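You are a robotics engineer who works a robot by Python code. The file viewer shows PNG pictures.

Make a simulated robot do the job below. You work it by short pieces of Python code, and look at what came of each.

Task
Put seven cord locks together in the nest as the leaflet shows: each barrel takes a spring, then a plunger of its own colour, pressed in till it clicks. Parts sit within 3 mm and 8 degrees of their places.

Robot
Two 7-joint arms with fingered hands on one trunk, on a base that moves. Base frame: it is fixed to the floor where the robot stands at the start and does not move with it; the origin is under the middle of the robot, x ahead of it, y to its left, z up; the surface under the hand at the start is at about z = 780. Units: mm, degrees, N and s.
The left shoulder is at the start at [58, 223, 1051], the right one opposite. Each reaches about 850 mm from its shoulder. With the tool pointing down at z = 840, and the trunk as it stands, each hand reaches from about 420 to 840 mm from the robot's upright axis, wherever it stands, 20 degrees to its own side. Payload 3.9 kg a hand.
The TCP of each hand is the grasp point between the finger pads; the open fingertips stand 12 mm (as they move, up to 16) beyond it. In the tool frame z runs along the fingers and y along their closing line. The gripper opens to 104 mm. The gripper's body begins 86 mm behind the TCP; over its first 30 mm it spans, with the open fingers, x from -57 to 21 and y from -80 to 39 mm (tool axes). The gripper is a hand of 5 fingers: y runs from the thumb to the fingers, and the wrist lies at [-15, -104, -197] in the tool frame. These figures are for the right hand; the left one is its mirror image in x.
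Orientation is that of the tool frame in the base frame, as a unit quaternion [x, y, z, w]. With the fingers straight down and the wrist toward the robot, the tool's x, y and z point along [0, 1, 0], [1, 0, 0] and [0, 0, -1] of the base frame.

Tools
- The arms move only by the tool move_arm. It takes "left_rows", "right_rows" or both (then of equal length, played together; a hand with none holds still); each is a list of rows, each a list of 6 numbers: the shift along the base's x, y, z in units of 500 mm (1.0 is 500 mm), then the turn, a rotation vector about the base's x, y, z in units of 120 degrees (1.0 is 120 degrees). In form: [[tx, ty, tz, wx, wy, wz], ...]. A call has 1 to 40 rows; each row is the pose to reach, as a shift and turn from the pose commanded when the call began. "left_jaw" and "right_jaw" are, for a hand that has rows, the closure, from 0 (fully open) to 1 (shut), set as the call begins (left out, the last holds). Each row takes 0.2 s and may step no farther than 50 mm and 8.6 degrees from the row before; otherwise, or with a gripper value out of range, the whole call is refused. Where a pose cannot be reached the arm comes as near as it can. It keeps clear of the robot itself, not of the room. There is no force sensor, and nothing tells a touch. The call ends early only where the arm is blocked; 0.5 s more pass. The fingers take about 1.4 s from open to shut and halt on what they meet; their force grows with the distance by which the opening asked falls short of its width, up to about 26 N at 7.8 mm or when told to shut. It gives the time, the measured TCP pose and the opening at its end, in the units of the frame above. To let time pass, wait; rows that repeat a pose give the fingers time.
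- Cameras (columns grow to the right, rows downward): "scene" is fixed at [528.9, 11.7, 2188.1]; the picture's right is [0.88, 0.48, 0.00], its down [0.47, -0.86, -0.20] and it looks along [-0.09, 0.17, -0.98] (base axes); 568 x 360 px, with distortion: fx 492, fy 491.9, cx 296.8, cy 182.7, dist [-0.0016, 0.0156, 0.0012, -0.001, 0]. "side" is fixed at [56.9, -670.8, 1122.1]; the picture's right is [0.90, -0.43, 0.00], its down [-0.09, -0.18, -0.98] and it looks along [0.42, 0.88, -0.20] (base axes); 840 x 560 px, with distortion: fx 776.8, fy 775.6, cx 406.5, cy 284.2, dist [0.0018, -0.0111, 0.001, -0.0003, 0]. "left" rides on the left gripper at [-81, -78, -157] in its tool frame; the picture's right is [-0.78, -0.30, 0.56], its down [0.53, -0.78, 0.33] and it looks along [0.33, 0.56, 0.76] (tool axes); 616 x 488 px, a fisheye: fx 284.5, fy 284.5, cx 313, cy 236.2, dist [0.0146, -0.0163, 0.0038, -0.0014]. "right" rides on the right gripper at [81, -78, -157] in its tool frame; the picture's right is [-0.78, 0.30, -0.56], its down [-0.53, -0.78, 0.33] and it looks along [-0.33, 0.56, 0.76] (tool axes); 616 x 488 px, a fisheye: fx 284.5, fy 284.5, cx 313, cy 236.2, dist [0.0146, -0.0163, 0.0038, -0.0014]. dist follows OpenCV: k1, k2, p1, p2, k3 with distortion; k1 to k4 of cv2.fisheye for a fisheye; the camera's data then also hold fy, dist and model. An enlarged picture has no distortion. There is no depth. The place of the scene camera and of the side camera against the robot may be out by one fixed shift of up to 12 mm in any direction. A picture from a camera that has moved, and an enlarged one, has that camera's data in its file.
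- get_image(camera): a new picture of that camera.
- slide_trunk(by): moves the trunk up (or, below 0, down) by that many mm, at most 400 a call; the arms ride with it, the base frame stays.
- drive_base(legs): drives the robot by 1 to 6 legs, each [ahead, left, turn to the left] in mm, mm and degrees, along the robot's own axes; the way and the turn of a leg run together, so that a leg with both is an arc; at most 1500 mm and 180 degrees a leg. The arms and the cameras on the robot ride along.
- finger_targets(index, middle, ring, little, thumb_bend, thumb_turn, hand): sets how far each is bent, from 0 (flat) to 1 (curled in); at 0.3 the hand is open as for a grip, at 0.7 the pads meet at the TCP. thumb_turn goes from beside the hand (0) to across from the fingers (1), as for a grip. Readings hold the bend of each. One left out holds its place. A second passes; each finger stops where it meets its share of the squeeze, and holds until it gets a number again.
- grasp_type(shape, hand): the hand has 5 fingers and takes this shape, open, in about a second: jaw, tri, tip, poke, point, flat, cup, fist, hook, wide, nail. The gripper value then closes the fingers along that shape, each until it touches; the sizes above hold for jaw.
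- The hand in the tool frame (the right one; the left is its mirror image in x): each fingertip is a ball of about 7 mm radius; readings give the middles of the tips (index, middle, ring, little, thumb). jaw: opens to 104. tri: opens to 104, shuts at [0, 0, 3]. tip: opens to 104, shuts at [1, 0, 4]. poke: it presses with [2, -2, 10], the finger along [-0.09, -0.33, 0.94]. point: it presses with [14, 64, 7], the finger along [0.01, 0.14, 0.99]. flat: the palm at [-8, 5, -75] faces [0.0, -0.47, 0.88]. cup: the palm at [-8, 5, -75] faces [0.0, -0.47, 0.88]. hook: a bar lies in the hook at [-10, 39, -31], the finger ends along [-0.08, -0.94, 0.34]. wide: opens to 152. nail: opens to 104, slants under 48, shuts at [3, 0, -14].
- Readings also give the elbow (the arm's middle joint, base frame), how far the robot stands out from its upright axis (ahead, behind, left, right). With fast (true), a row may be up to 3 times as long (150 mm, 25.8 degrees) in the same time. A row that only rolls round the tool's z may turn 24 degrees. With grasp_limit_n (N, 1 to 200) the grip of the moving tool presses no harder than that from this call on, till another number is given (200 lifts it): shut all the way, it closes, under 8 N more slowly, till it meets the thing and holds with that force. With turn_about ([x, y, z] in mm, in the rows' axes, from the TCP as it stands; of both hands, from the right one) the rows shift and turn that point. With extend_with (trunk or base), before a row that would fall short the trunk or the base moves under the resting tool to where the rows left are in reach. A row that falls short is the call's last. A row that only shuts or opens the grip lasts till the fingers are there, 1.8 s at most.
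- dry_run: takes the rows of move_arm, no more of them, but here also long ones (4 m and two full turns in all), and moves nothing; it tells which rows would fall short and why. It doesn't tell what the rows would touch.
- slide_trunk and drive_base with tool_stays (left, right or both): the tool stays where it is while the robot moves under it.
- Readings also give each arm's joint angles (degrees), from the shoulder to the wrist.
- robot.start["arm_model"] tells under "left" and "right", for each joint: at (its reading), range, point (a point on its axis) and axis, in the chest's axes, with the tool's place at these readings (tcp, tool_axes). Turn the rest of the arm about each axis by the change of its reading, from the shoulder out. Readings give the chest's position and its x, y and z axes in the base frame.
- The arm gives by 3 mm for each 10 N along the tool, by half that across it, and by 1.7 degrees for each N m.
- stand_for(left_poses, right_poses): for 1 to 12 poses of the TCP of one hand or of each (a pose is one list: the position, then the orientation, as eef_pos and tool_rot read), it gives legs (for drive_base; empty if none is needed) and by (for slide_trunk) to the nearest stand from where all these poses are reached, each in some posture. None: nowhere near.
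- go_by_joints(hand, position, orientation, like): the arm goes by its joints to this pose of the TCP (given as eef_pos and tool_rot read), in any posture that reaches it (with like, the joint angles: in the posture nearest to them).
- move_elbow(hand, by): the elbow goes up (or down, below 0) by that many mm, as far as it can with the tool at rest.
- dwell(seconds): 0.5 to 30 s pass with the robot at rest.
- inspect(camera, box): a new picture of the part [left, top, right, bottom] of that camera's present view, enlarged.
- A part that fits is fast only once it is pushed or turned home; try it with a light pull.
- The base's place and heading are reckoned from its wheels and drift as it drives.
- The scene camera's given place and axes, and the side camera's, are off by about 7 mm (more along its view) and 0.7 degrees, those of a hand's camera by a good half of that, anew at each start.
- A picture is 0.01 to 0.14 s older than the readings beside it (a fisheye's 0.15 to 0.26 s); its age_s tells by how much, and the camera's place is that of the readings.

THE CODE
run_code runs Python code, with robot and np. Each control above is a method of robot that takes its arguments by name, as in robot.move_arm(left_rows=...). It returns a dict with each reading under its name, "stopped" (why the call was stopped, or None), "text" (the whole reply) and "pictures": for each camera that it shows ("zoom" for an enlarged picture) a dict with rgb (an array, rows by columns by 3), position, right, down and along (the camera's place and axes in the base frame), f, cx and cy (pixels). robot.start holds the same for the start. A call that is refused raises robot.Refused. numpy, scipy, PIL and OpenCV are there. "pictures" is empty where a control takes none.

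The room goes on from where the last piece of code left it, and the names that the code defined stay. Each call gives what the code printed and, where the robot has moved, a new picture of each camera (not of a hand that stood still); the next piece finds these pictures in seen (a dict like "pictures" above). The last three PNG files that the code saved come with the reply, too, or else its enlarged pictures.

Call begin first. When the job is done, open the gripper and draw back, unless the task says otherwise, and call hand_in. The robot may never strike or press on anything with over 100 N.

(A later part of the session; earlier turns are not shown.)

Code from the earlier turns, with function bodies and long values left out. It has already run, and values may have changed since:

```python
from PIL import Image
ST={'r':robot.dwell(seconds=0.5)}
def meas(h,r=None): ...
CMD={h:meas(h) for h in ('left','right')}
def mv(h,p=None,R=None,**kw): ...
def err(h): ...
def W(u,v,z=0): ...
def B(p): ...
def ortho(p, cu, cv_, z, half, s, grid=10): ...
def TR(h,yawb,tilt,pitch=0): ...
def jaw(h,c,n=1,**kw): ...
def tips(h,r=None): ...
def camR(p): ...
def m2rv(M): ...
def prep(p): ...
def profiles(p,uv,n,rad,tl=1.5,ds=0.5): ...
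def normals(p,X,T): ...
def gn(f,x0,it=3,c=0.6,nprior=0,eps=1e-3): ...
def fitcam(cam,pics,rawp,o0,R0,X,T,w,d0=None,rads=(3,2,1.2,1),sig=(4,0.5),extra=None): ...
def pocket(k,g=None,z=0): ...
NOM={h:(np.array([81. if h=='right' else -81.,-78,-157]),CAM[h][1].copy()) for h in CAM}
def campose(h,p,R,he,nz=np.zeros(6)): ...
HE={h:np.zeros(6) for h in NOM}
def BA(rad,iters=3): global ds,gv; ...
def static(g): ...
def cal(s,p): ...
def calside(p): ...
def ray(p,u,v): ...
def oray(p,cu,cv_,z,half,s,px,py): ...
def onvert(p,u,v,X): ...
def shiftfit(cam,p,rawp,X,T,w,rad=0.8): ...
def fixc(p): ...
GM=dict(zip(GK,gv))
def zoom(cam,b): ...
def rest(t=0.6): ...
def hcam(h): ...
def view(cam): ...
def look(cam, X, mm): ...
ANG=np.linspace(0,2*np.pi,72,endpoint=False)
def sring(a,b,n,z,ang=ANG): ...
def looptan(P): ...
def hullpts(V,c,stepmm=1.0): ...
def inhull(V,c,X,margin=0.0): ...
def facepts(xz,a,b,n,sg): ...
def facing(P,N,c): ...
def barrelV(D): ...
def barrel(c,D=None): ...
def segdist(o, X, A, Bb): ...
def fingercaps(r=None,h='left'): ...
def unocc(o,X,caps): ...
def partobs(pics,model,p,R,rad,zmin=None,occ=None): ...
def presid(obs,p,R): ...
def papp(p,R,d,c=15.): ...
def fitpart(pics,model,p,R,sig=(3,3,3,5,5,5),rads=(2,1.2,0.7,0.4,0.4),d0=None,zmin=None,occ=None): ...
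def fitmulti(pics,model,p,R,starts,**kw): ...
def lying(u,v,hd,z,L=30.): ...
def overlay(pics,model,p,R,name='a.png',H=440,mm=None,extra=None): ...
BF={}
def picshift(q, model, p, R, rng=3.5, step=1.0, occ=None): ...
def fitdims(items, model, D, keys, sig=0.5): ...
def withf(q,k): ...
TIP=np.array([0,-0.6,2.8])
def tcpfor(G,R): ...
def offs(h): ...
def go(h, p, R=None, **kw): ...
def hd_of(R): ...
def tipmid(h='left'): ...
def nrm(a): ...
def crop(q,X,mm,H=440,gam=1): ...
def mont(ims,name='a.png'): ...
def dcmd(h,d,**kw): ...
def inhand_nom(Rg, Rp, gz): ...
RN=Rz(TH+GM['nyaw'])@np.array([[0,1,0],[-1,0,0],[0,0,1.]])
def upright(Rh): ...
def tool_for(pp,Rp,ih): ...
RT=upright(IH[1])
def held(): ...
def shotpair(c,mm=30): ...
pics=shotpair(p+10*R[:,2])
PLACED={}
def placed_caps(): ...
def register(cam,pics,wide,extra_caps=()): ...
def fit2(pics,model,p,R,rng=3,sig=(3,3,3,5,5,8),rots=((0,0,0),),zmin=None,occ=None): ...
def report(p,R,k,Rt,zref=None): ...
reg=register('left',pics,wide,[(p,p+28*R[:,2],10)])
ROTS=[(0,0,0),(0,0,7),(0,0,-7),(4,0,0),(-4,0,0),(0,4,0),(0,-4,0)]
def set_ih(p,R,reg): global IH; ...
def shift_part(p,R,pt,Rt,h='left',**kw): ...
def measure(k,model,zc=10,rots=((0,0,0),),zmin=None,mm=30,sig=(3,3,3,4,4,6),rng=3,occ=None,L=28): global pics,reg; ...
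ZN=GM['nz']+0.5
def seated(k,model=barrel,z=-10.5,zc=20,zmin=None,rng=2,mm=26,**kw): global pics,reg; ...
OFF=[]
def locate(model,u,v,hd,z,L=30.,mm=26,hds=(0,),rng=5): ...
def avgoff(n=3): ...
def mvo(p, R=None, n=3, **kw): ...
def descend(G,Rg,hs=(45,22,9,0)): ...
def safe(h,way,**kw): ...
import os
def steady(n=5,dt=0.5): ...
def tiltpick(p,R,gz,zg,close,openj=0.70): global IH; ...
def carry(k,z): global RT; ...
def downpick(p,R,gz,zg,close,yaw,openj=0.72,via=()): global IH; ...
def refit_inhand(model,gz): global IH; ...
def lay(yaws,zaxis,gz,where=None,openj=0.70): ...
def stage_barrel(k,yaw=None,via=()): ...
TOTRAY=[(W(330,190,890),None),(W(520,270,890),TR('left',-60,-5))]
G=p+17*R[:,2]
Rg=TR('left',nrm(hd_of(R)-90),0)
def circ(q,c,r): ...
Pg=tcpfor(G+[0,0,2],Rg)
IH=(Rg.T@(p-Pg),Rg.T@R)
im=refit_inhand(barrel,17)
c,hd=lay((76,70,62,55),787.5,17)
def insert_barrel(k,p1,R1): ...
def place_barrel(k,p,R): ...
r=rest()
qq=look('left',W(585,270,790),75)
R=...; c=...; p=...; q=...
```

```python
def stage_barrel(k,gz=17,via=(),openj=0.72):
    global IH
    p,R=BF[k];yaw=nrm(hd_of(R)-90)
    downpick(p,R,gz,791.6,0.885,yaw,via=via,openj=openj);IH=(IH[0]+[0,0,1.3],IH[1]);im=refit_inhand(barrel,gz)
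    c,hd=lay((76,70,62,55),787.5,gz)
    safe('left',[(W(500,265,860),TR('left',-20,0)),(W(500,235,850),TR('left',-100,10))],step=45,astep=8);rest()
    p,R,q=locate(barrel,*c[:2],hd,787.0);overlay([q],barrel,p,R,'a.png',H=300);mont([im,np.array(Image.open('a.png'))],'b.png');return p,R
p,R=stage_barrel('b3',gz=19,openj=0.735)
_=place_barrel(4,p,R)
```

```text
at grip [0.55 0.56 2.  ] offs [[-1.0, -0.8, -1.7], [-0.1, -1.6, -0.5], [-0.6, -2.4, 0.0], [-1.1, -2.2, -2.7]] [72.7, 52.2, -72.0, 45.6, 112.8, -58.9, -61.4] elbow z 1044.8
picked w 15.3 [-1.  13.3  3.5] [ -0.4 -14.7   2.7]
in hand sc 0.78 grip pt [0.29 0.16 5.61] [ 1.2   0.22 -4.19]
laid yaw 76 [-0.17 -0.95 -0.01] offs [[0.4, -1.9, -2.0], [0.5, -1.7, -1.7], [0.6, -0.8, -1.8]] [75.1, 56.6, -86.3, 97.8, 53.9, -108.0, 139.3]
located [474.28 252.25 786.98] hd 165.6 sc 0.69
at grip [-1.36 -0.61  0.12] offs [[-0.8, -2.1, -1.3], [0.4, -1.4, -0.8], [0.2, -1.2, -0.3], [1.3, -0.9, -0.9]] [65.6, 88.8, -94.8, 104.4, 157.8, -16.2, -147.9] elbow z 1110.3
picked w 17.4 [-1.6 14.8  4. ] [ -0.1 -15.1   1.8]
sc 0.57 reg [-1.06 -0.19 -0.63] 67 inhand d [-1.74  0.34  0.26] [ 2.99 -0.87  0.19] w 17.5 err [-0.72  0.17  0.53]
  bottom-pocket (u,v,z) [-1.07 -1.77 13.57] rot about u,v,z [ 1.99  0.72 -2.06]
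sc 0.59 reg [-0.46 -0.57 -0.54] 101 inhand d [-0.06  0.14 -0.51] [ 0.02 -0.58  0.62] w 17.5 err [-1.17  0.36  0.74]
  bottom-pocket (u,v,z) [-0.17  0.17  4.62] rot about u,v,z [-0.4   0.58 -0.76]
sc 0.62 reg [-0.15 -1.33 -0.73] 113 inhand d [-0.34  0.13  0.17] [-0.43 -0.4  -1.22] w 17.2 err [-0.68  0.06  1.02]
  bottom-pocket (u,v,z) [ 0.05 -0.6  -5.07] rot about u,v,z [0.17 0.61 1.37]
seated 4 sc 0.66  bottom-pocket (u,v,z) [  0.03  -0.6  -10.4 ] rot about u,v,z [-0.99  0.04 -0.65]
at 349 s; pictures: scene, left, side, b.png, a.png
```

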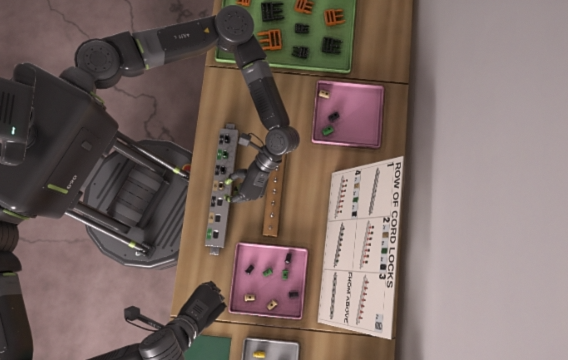

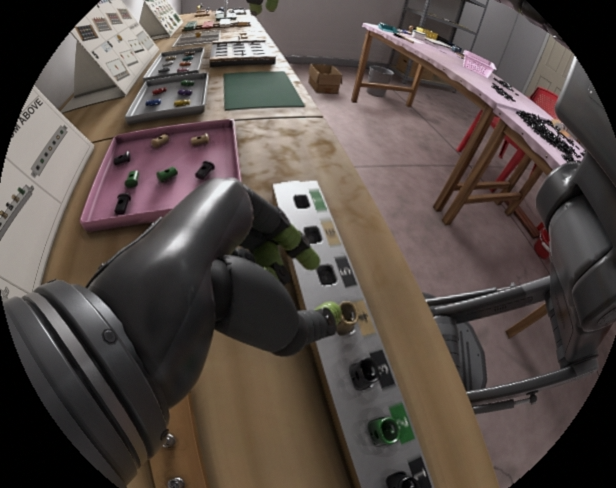

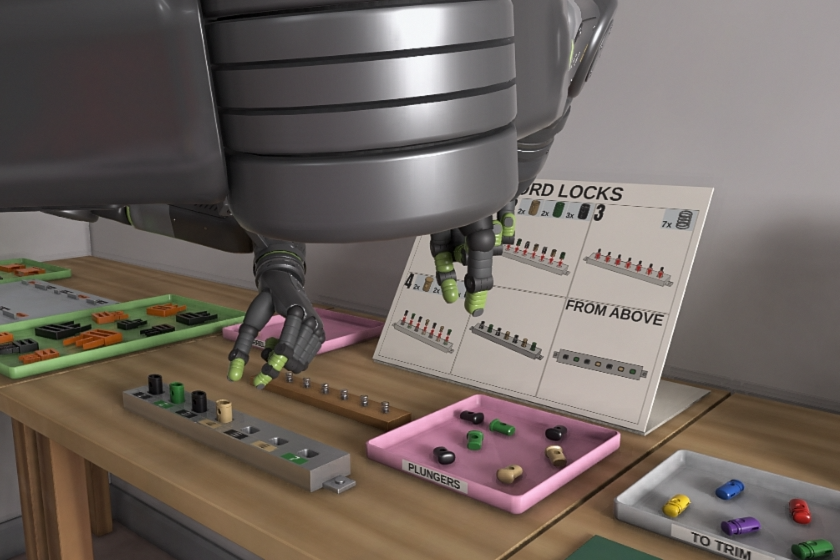

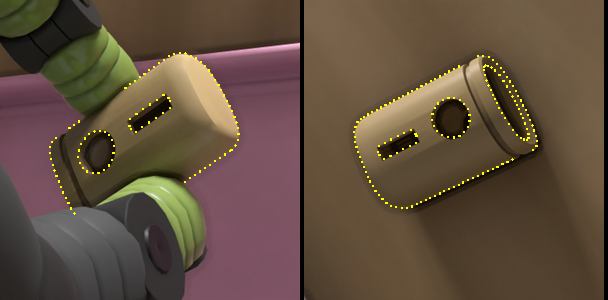

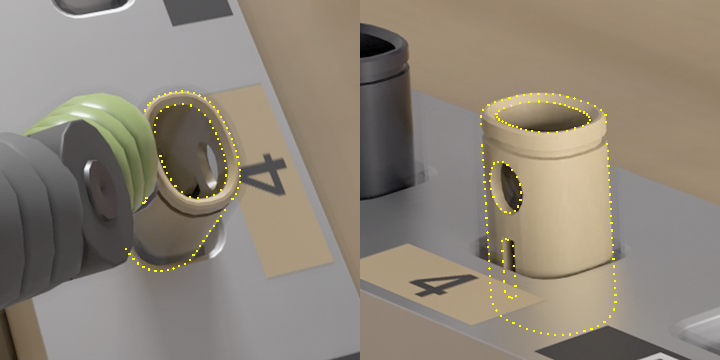

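```python
def totray():
    a=B(CMD['left'][0]);return [(W(a[0]+25,a[1],895),None),(W(520,270,890),TR('left',-60,-5))]
p,R=stage_barrel('b5',via=totray())
_=place_barrel(5,p,R);os.remove('b.png')
```

```text
at grip [ 0.54 -0.6   2.4 ] offs [[0.1, -1.4, -1.0], [1.6, -1.4, -0.7], [0.3, -0.8, 0.1], [0.1, -0.6, -2.9]] [74.0, 67.8, -83.4, 66.2, 115.9, -46.6, -48.4] elbow z 1071.3
picked w 15.6 [-1.  13.1  4. ] [  0.  -16.1   3.7]
in hand sc 0.80 grip pt [ 0.31 -0.36  5.92] [ 1.08 -0.01  1.35]
laid yaw 76 [-1.08  2.36  0.98] offs [[0.1, 0.5, -0.2], [-0.1, -1.1, -1.1], [1.1, -2.7, -1.6]] [78.2, 57.2, -90.1, 98.2, 55.7, -106.4, 140.5]
located [471.07 253.98 786.98] hd 163.8 sc 0.58
at grip [-0.87 -0.97 -0.28] offs [[0.3, -1.8, -2.4], [0.4, -1.7, -1.8], [1.3, -1.7, -1.2], [1.5, -0.8, -1.5]] [69.6, 89.6, -98.2, 104.3, 157.8, -18.6, -148.8] elbow z 1107.9
picked w 18.2 [ 0.3 14.6  4. ] [ -0.1 -14.7   2.5]
sc 0.60 reg [ 0.08 -0.39 -0.43] 46 inhand d [0.85 0.58 1.94] [ 2.89 -0.64  0.16] w 17.3 err [-0.68  1.31  0.65]
  bottom-pocket (u,v,z) [-0.39 -0.82 10.67] rot about u,v,z [ 2.01  0.49 -2.24]
sc 0.58 reg [ 0.24 -0.12 -0.37] 62 inhand d [-0.05  0.16  0.11] [ 0.13 -0.31  0.7 ] w 17.3 err [-0.84  1.47  1.27]
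  bottom-pocket (u,v,z) [-0.45  0.04  4.6 ] rot about u,v,z [-0.36  0.61 -0.76]
sc 0.60 reg [ 0.98 -0.02  0.13] 74 inhand d [-0.05  0.38  0.03] [-0.81 -0.35 -0.01] w 17.3 err [-0.85  1.57  1.23]
  bottom-pocket (u,v,z) [-0.01 -0.38 -5.52] rot about u,v,z [-0.77  0.23  0.58]
seated 5 sc 0.53  bottom-pocket (u,v,z) [ -0.32  -0.19 -10.46] rot about u,v,z [-0.56  0.14 -0.8 ]
at 407 s; pictures: scene, left, side, a.png
```

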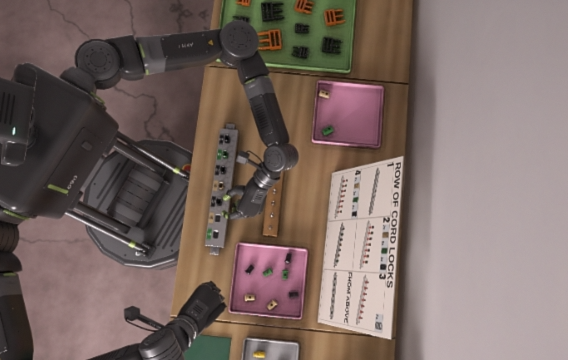

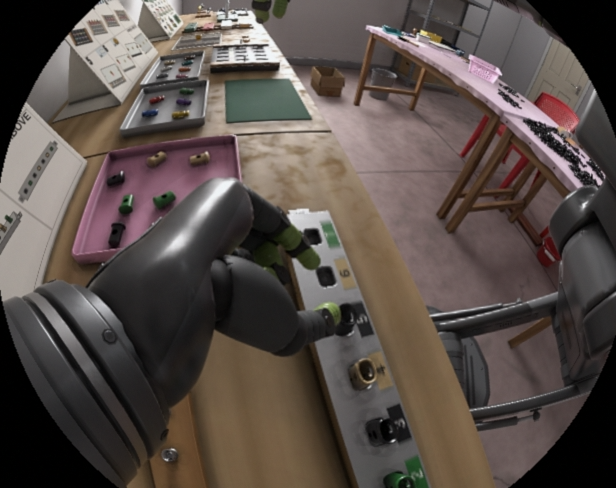

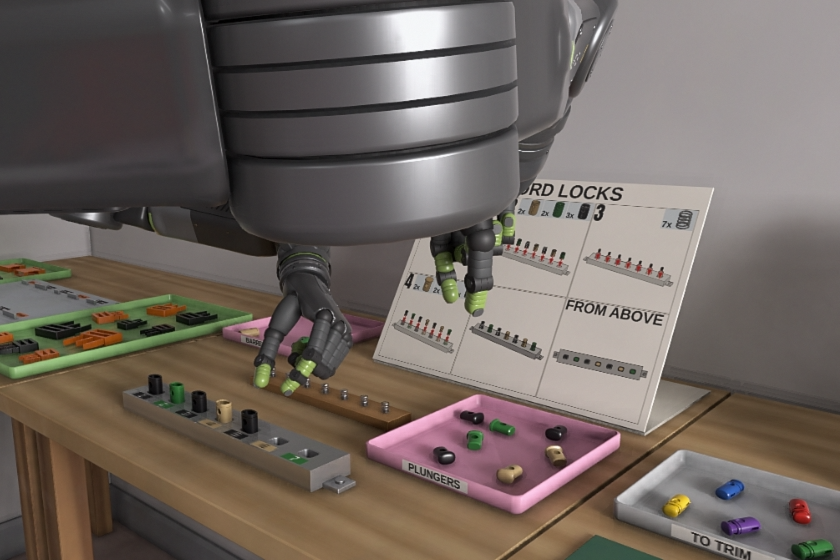

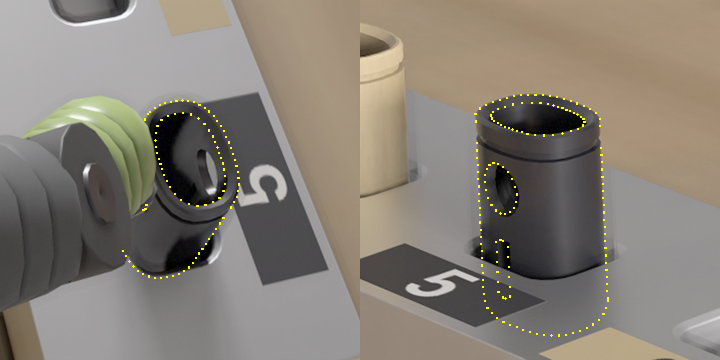

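```python
def widepic(k): return look('left',pocket(min(k+0.6,5.6)),85)
def measure(k,model,zc=10,rots=((0,0,0),),zmin=None,mm=30,sig=(3,3,3,4,4,6),rng=3,occ=None,L=28):
    global pics,reg,SC
    rest(0.8);p,R=held();pics=shotpair(p+zc*R[:,2],mm);wide=widepic(k)
    reg=register('left',pics,wide,[(p,p+L*R[:,2],10)])
    p=p+reg[0][:3];p1,R1,sc,obs=fit2(pics,model,p,R,rng=rng,rots=rots,zmin=zmin,sig=sig,occ=occ);SC=sc
    for q in pics: q['gam']=0.6
    old=IH;set_ih(p1,R1,reg)
    print('sc %.2f reg'%sc,B(reg[0][:3]).round(1),reg[1],'inhand d',(IH[0]-old[0]).round(1),m2rv(IH[1]@old[1].T).round(1),'w',ST['r']['left_width'],'err',B(err('left')[0]+reg[0][:3]).round(1));report(p1,R1,k,RT)
    if sc<0.3: overlay(pics,model,p1,R1,'a.png');raise RuntimeError('poor fit')
    return p1,R1
def seated(k,model=barrel,z=-10.5,zc=20,zmin=None,rng=2,mm=26,**kw):
    global pics,reg
    rest(0.6);p=pocket(k,z=z);pics=shotpair(p+[0,0,zc],mm);wide=widepic(k)
    reg=register('left',pics,wide,[(p,p+[0,0,28],10)])
    p1,R1,sc,obs=fit2(pics,model,p,RN,rng=rng,zmin=ZN+2 if zmin is None else zmin,sig=(1,1,3,2,2,3),**kw)
    for q in pics: q['gam']=0.6
    print('seated %d sc %.2f'%(k,sc),end='');report(p1,R1,k,RN);return p1,R1
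p,R=stage_barrel('b7',gz=19,via=totray(),openj=0.735)
_=place_barrel(6,p,R);os.remove('b.png')
```

```text
at grip [-0.68 -1.01  1.8 ] offs [[-0.9, -1.5, 0.0], [1.2, -2.9, -0.9], [0.7, -0.7, -1.5], [1.0, -0.7, -2.6]] [75.9, 54.7, -79.6, 28.2, 124.5, -90.8, -111.6] elbow z 1057.3
picked w 15.0 [ 0.1 13.2  3.5] [ -0.4 -14.1   1.8]
in hand sc 0.82 grip pt [-0.93  1.05  5.79] [0.99 0.31 1.05]
laid yaw 76 [-0.52 -0.4  -0.49] offs [[-0.4, -1.6, 0.3], [1.2, -1.3, -0.7], [0.9, -1.1, 0.3]] [76.3, 57.1, -87.6, 98.5, 54.8, -107.4, 140.1]
located [473.32 253.15 786.97] hd 163.2 sc 0.66
at grip [-0.1   0.52  1.42] offs [[0.0, -0.9, 0.1], [-0.2, -1.1, -1.4], [0.8, -0.7, -0.2], [0.3, -1.4, -1.9]] [65.3, 89.3, -93.3, 103.4, 157.9, -20.0, -149.1] elbow z 1106.4
picked w 14.4 [ 0.  14.4  4.2] [  0.1 -16.2   3.5]
sc 0.63 reg [-0.4 -0.4 -0.1] 50 inhand d [-1.5 -0.1  0.8] [ 0.9 -0.9  0.4] w 14.0 err [-1.4  1.   1.9]
  bottom-pocket (u,v,z) [-2.   -0.49 14.4 ] rot about u,v,z [ 0.26  0.7  -0.82]
sc 0.39 reg [ 0.2 -0.3 -0.6] 66 inhand d [-0.5 -1.   1.4] [ 1.1 -3.6 -3.7] w 12.8 err [1.  1.1 1.9]
  bottom-pocket (u,v,z) [0.93 1.19 3.32] rot about u,v,z [3.67 4.02 1.51]
sc 0.60 reg [ 0.3 -0.5  0.6] 76 inhand d [ 0.9  0.9 -1.9] [0.7 5.1 2.6] w 14.2 err [-0.8  1.5  1.3]
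  bottom-pocket (u,v,z) [ 0.18 -0.51 -5.19] rot about u,v,z [-1.49 -5.5  -1.77]
seated 6 sc 0.63  bottom-pocket (u,v,z) [  0.29  -0.61 -10.48] rot about u,v,z [-0.85 -0.15 -1.4 ]
at 469 s; pictures: scene, left, side, a.png
```

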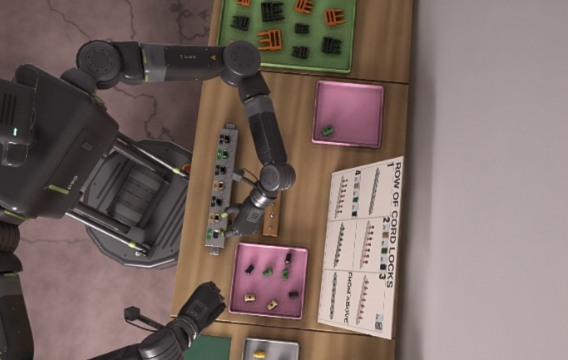

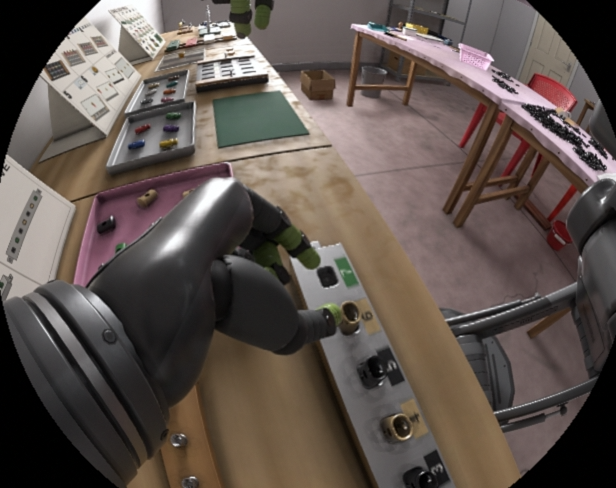

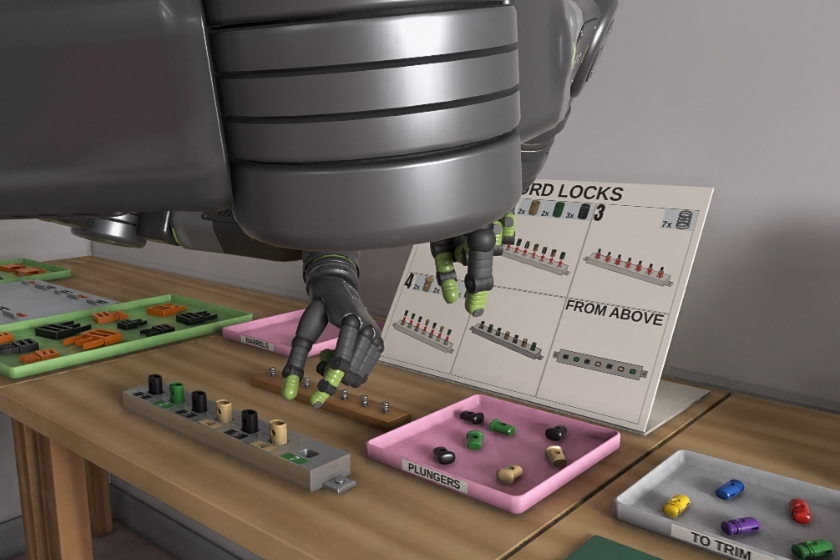

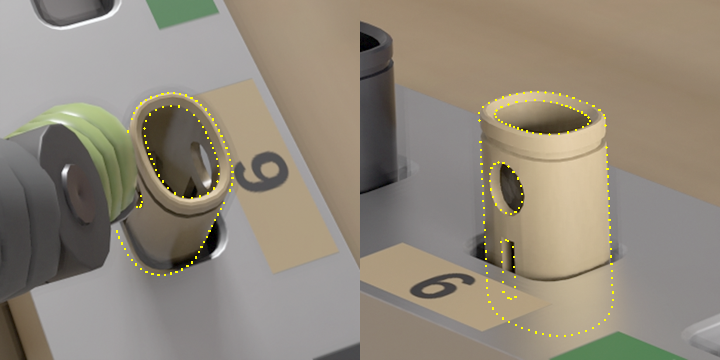

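```python
p,R=stage_barrel('b6',gz=18,via=totray(),openj=0.73)
_=place_barrel(7,p,R);os.remove('b.png')
```

```text
at grip [ 0.1  -0.41  1.5 ] offs [[-0.7, -2.3, -1.4], [0.4, -0.8, -1.9], [1.9, -0.6, -0.8], [0.5, -0.8, -2.9]] [70.1, 67.3, -77.2, 74.8, 104.3, -45.1, -35.1] elbow z 1062.4
picked w 20.5 [-2.3 14.6  2.5] [ -0.2 -14.4   0.3]
in hand sc 0.82 grip pt [-0.07  1.23  5.09] [1.23 0.24 3.8 ]
laid yaw 76 [-0.2   0.05 -1.49] offs [[1.2, -0.6, -1.7], [0.5, -1.0, -1.0], [1.0, -0.9, 0.1]] [77.1, 57.0, -88.5, 98.4, 54.8, -107.2, 140.4]
located [473.08 254.62 786.98] hd 164.3 sc 0.68
at grip [ 1.04 -0.8   1.82] offs [[0.1, -2.7, -2.2], [1.8, -0.4, -0.3], [0.5, -1.6, -1.0], [-0.3, -0.8, -3.0]] [68.7, 89.4, -97.1, 104.0, 157.7, -18.4, -148.1] elbow z 1106.2
picked w 14.7 [-1.  14.6  4.2] [ -0.2 -15.3   3.7]
sc 0.56 reg [ 0.2 -1.2 -0.8] 72 inhand d [-0.1  0.6  1.8] [ 2.8 -0.8  1.5] w 15.2 err [-1.4  1.2  1.2]
  bottom-pocket (u,v,z) [-1.78 -0.84 11.94] rot about u,v,z [ 1.24  0.73 -3.17]
sc 0.56 reg [-0.8 -0.1  0.5] 81 inhand d [ 0.3 -1.  -0.1] [ 1.   0.4 -0.8] w 14.4 err [-0.6  0.8  1. ]
  bottom-pocket (u,v,z) [0.9  0.48 3.72] rot about u,v,z [ 1.12 -0.05 -0.07]
sc 0.63 reg [-0.4 -1.  -0.2] 80 inhand d [ 0.5  0.7 -0.2] [-0.7  1.3  1.2] w 14.3 err [-1.4  1.2  1.1]
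  bottom-pocket (u,v,z) [-0.22 -0.22 -5.58] rot about u,v,z [-1.05 -1.57 -0.33]
seated 7 sc 0.58  bottom-pocket (u,v,z) [ -0.18  -0.03 -10.52] rot about u,v,z [-0.46 -0.07  0.31]
at 525 s; pictures: scene, left, side, a.png
```

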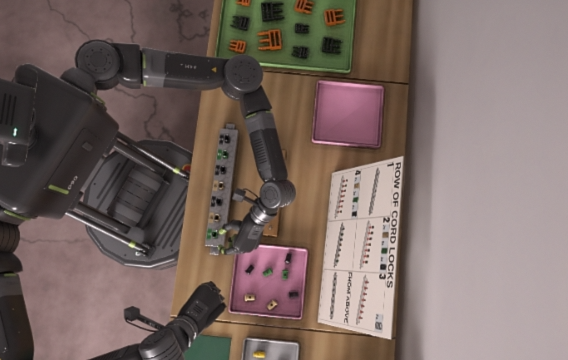

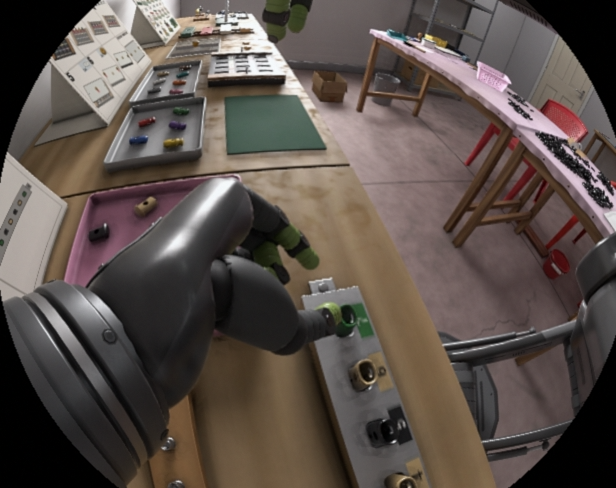

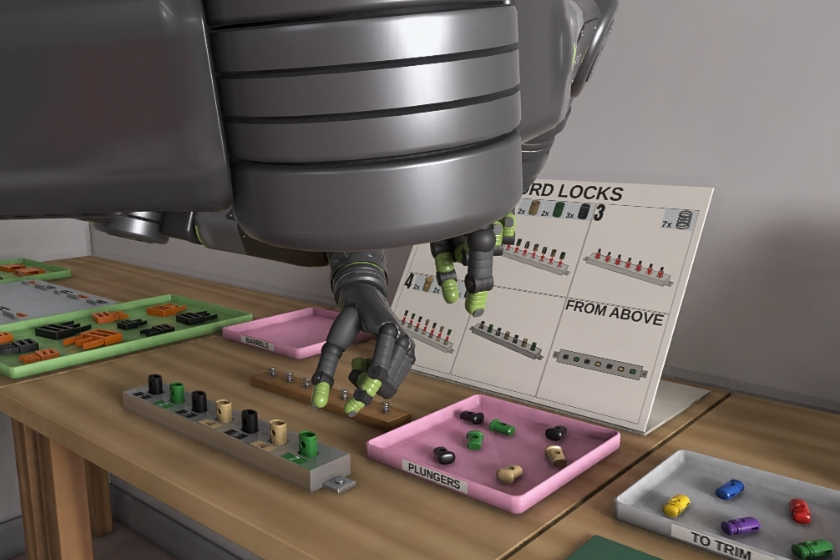

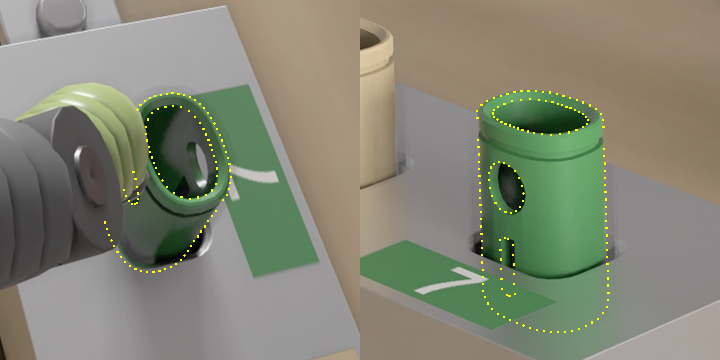

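```python
def overhead(k,dist=190,tilt=-45,yaw=-90,z=None):
    # tool pose that puts the left camera straight above pocket k
    R=TR('left',yaw,tilt);c=pocket(k,z=dist if z is None else z);return c-R@(NOM['left'][0]+HE['left'][:3]),R
P,Rv=overhead(4,z=225,tilt=-30);print(B(P))
safe('left',[(CMD['left'][0]+[0,0,25],None),(P,Rv)]);rest();q=look('left',pocket(4,z=5),16);q5=look('left',pocket(5,z=5),16);print(B(q['position']-pocket(4)))
mont([crop(q,pocket(4,z=5),13,500,gam=0.5),crop(q5,pocket(5,z=5),13,500,gam=0.4)])
```

```text
[265.23 -31.27 853.09]
[  1.1    3.29 226.83]
at 527 s; pictures: scene, left, side, a.png
```

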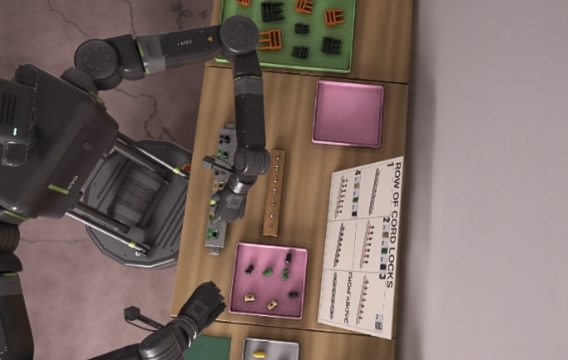

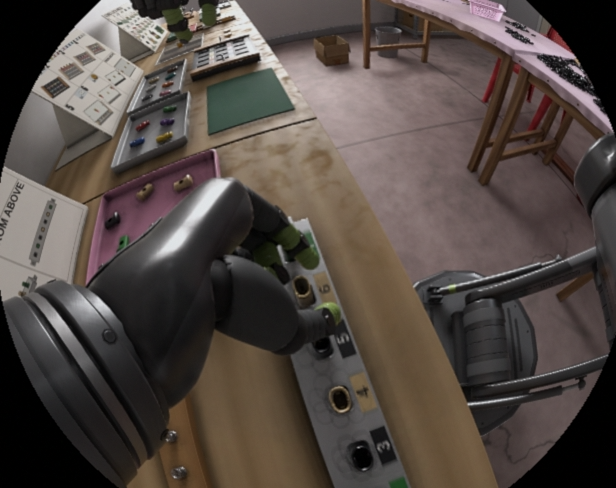

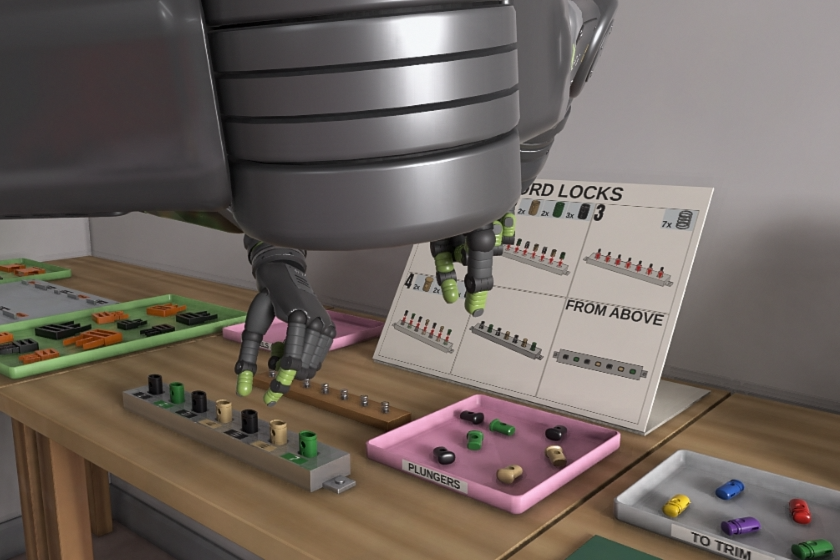

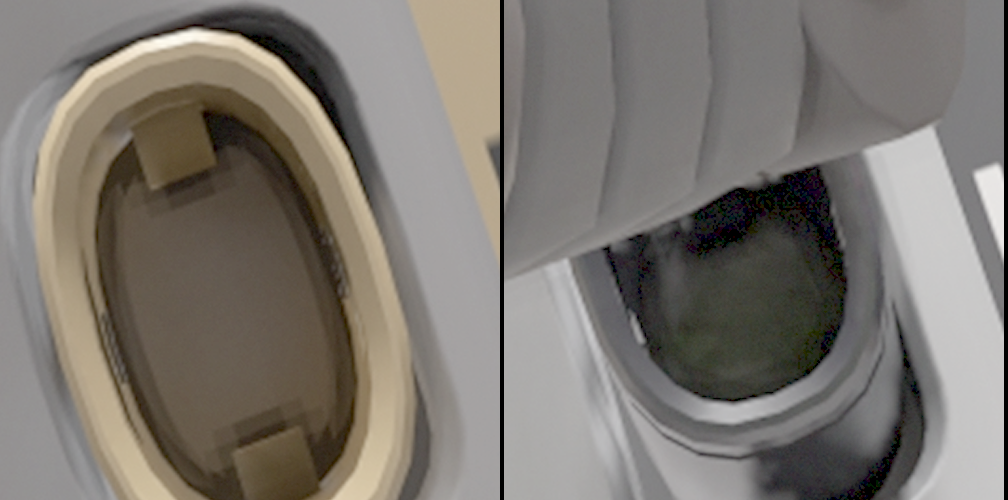

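```python
SD=dict(R=4.15,w=0.4,H=12.2,pit=2.5,ph=0.,z0=0.4)
def wire(P,T,c,w):
    v=P-c;v/=np.linalg.norm(v,axis=1)[:,None];N=np.cross(T,v);s=np.linalg.norm(N,axis=1);N/=s[:,None]+1e-9;k=s>0.35
    return np.vstack([(P+w*N)[k],(P-w*N)[k]]),np.vstack([T[k],T[k]])
def spring(c,D=None):
    D=D or SD;R=D['R'];Xs=[];Ts=[];a=ANG[::3];up=c[2]/np.linalg.norm(c);ch=c[:2]/np.linalg.norm(c[:2])
    for z,allr in ((D['H']-D['w'],True),(D['w'],False)):
        P=np.c_[R*np.cos(a),R*np.sin(a),np.full(len(a),z)];T=np.c_[-np.sin(a),np.cos(a),0*a];k=np.ones(len(a),bool) if allr else P[:,:2]@ch>-1
        x,t=wire(P[k],T[k],c,D['w']);Xs.append(x);Ts.append(t)
    if up<0.7:
        th=np.arange(-2*np.pi,12*np.pi,np.pi/10);z=D['z0']+D['pit']*th/2/np.pi;an=th+np.radians(D['ph'])
        P=np.c_[R*np.cos(an),R*np.sin(an),z];T=np.c_[-R*np.sin(an),R*np.cos(an),np.full(len(z),D['pit']/2/np.pi)];T/=np.linalg.norm(T,axis=1)[:,None]
        k=(z>1.2)&(z<D['H']-1.2)&(P[:,:2]@ch>0);x,t=wire(P[k],T[k],c,D['w']);Xs.append(x);Ts.append(t)
    return np.vstack(Xs),np.vstack(Ts)
SP={k:W(424.9+0.1*(7-k),-57.7+34.05*(7-k),792.6) for k in range(1,8)}
Rs=TR('left',-90,-30)
safe('left',[(W(330,0,880),None),(tcpfor(SP[7]+W(25,0,60),Rs),Rs)]);rest()
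def edgescore(q,model,p,R):
    Xl,Tl=model(R.T@(q['position']-p));uv,n,L=normals(q,Xl@R.T+p,Tl@R.T);s,G=profiles(q,uv,n,1);return np.sqrt(np.minimum(G[:,len(s)//2],25)).mean()
qs=look('side',SP[7]+[0,0,6],12);ql=look('left',SP[7]+[0,0,6],14);ql['caps']=fingercaps()
res=[]
for ph in range(0,360,20):
    for pit in (2.3,2.4,2.5,2.6,2.7):
        D=dict(SD,ph=ph,pit=pit);m=lambda c:spring(c,D)
        res.append((max(edgescore(qs,m,SP[7]+[0,0,dz]+camR(qs)[:,0]*dx,RN) for dz in (-.2,0,.2,.4) for dx in (-.2,0,.2)),ph,pit))
res.sort(reverse=True);print(res[:5]);SD.update(ph=res[0][1],pit=res[0][2])
p1,R1,sc,_=fitpart([qs],spring,SP[7]+[0,0,.2],RN,sig=(.5,.5,.5,.5,.5,3),rads=(.35,.3,.25));print(sc,B(p1))
items,m=fitdims([(qs,p1,R1)],spring,SD,['R','w','H','pit','z0'],sig=0.1);print(m,SD)
overlay([qs,ql],spring,*items[0][1:],'a.png',H=560)
```

```text
[(np.float32(3.0239959), 240, 2.5), (np.float32(3.01253), 260, 2.5), (np.float32(3.000315), 280, 2.7), (np.float32(2.9998286), 260, 2.6), (np.float32(2.97235), 220, 2.4)]
0.581968441746852 [424.88 -57.77 792.69]
0.07756714715809811 {'R': 4.172842557661083, 'w': 0.34092800172464643, 'H': 12.034849836652132, 'pit': 2.480147086680604, 'ph': 240, 'z0': 0.40251335713403785}
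at 529 s; pictures: scene, left, side, a.png
```

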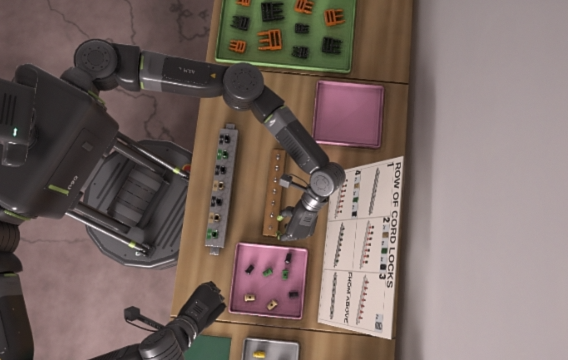

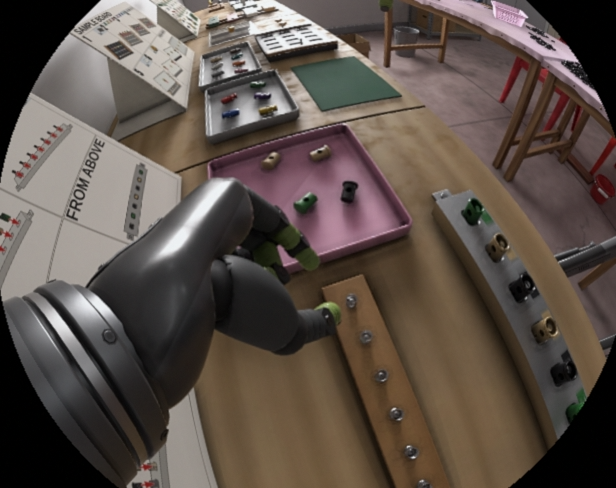

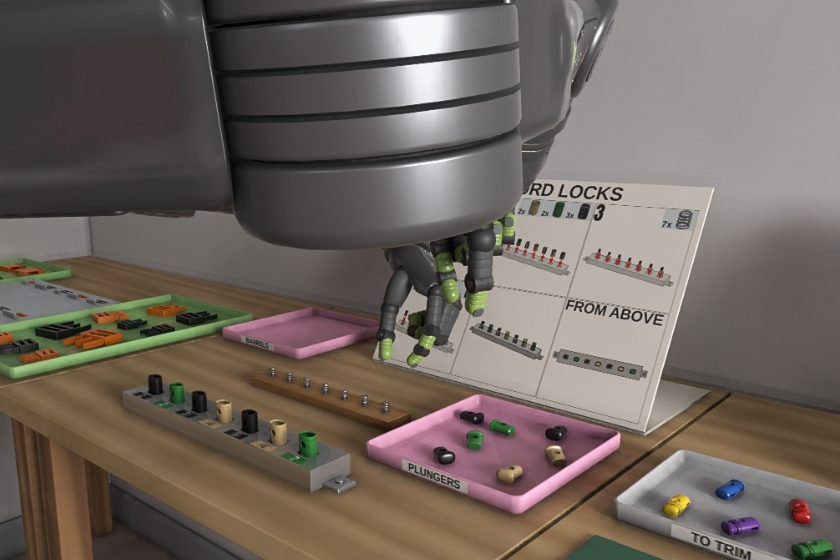

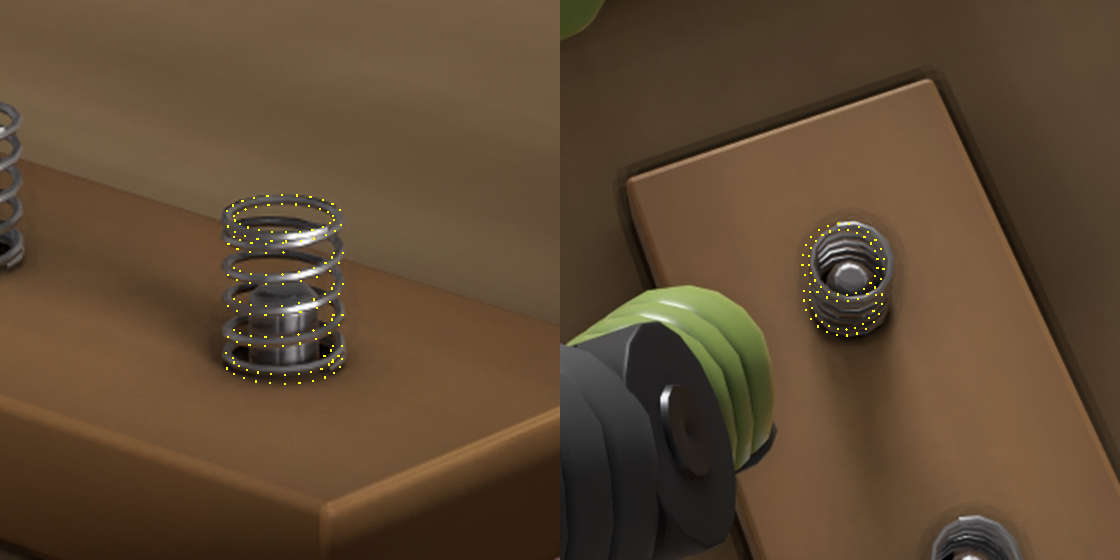

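```python
SD.update(H=11.7,z0=0.05,w=0.38);SP={k:v+[0,0,0.4] for k,v in SP.items()}
def see_spring(j):
    # where spring j appears in the hand camera, in the frame of the present reading
    q=look('left',SP[j]+[0,0,6],16);q['caps']=fingercaps();p=SP[j].copy();sh=picshift(q,spring,p,RN,2.5);c=p+[0,0,9];t=c+sh-q['position'];p=p+q['position']+t*(c[2]-q['position'][2])/t[2]-c
    p1,R1,sc,_=fitpart([q],spring,p,RN,sig=(1,1,0.05,.2,.2,1),rads=(.5,.35,.25));return p1,sc,q
def over_spring(j,zt,tilt=-30):
    Rs=TR('left',-90+GM['nyaw'],tilt);G=SP[j].copy();G[2]=zt
    jaw('left',0.80);OFF.clear();mv('left',tcpfor(G+[0,0,35],Rs),Rs,step=30);mvo(tcpfor(G+[0,0,14],Rs)+W(0.8,-1.2,-1),Rs,step=10)
    for hh in (8,3):
        p1,sc,q=see_spring(j);e=p1-(meas('left')[0]+meas('left')[1]@TIP);ez=zt-(meas('left')[0]+meas('left')[1]@TIP)[2]
        print('spring',j,'sc %.2f'%sc,'seen-nominal',B(p1-SP[j])[:2],'tips to spring',B(e)[:2],'dz %.1f'%ez)
        assert sc>0.25 and np.hypot(*e[:2])<4
        dcmd('left',[e[0],e[1],ez+hh],step=3);rest(0.5)
    return Rs,G
Rs,G=over_spring(7,803.5)
p1,sc,q=see_spring(7);pm,Rm=meas('left');print(B(p1-(pm+Rm@TIP)),B(err('left')[0]))
dcmd('left',[0,0,-3],step=1.5);rest();pm,Rm=meas('left');a,b=tips('left');a=pm+Rm@a;b=pm+Rm@b;print(B(a),B(b),ST['r']['left_width'])
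q=look('left',G,20);q2=look('side',G,20)
overlay([q],spring,SP[7],RN,'a.png',H=500,extra=np.vstack([circ(q,a,6),circ(q,b,7)]));overlay([q2],spring,SP[7],RN,'b.png',H=500,extra=np.vstack([circ(q2,a,6),circ(q2,b,7)]))
mont([np.array(Image.open(n)) for n in ('a.png','b.png')]);os.remove('b.png')
```

```text
spring 7 sc 0.62 seen-nominal [-0.39  1.06] tips to spring [-1.02  0.61] dz -13.2
spring 7 sc 0.64 seen-nominal [-0.29  0.1 ] tips to spring [-0.58 -0.07] dz -8.2
[  0.84   0.16 -14.38] [-0.33  0.79  1.23]
[422.56 -74.65 803.4 ] [423.2  -39.65 803.9 ] 20.3
at 536 s; pictures: scene, left, side, a.png
```

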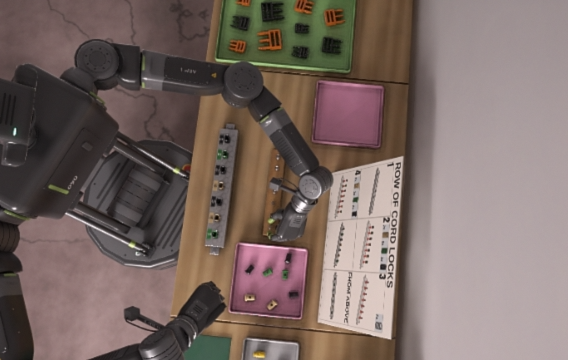

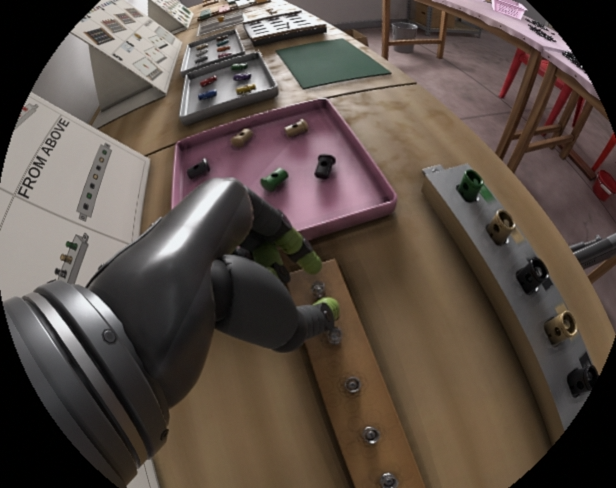

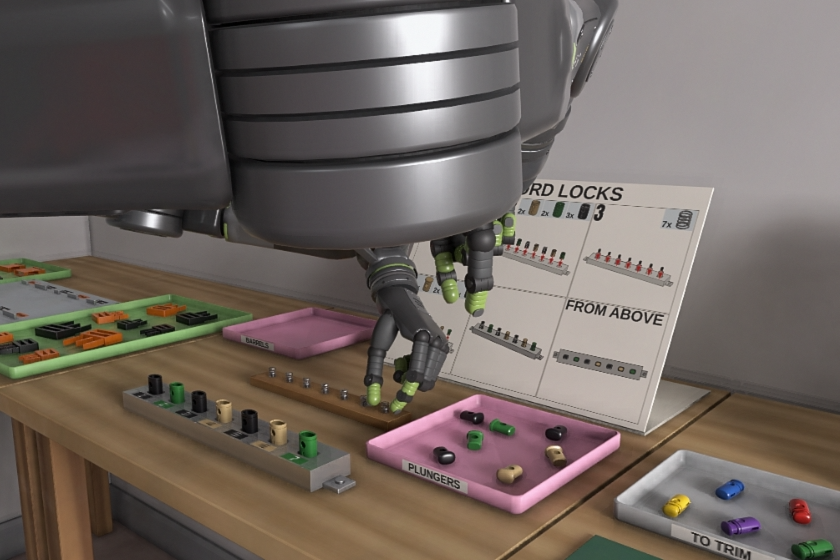

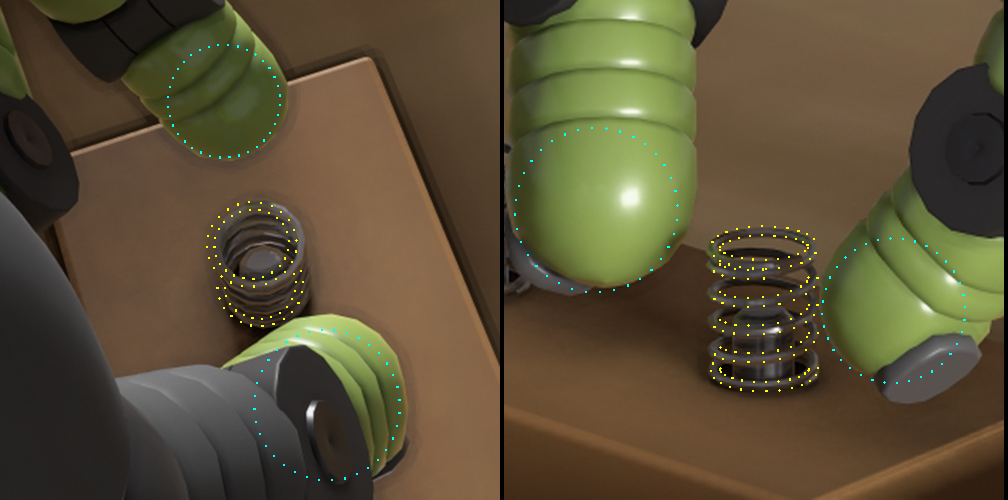

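```python
dcmd('left',W(0.9,0,-1.2));r=jaw('left',0.95);r=rest(0.5);print(r['left_width'],*tips('left'),B(err('left')[0]))
q=look('left',G,18);q2=look('side',G,18);ims=[crop(q,G,16,400),crop(q2,G,16,400)]
pm,Rm=meas('left');IH=(Rm.T@(SP[7]-pm),Rm.T@RN)
dcmd('left',[0,0,10],step=2.5);r=rest(0.5);print(r['left_width'],*tips('left'))
G2=G+[0,0,10];q=look('left',G2,18);q2=look('side',G2,18);ims+=[crop(q,G2,16,400),crop(q2,G2,16,400)];mont(ims)
```

```text
6.4 [-1.2  7.2  4.8] [ -1.1 -11.1   3.3] [ 0.29  0.8  -0.47]
7.4 [-1.9  8.8  3.8] [ -0.2 -10.4   2.4]
at 540 s; pictures: scene, left, side, a.png
```

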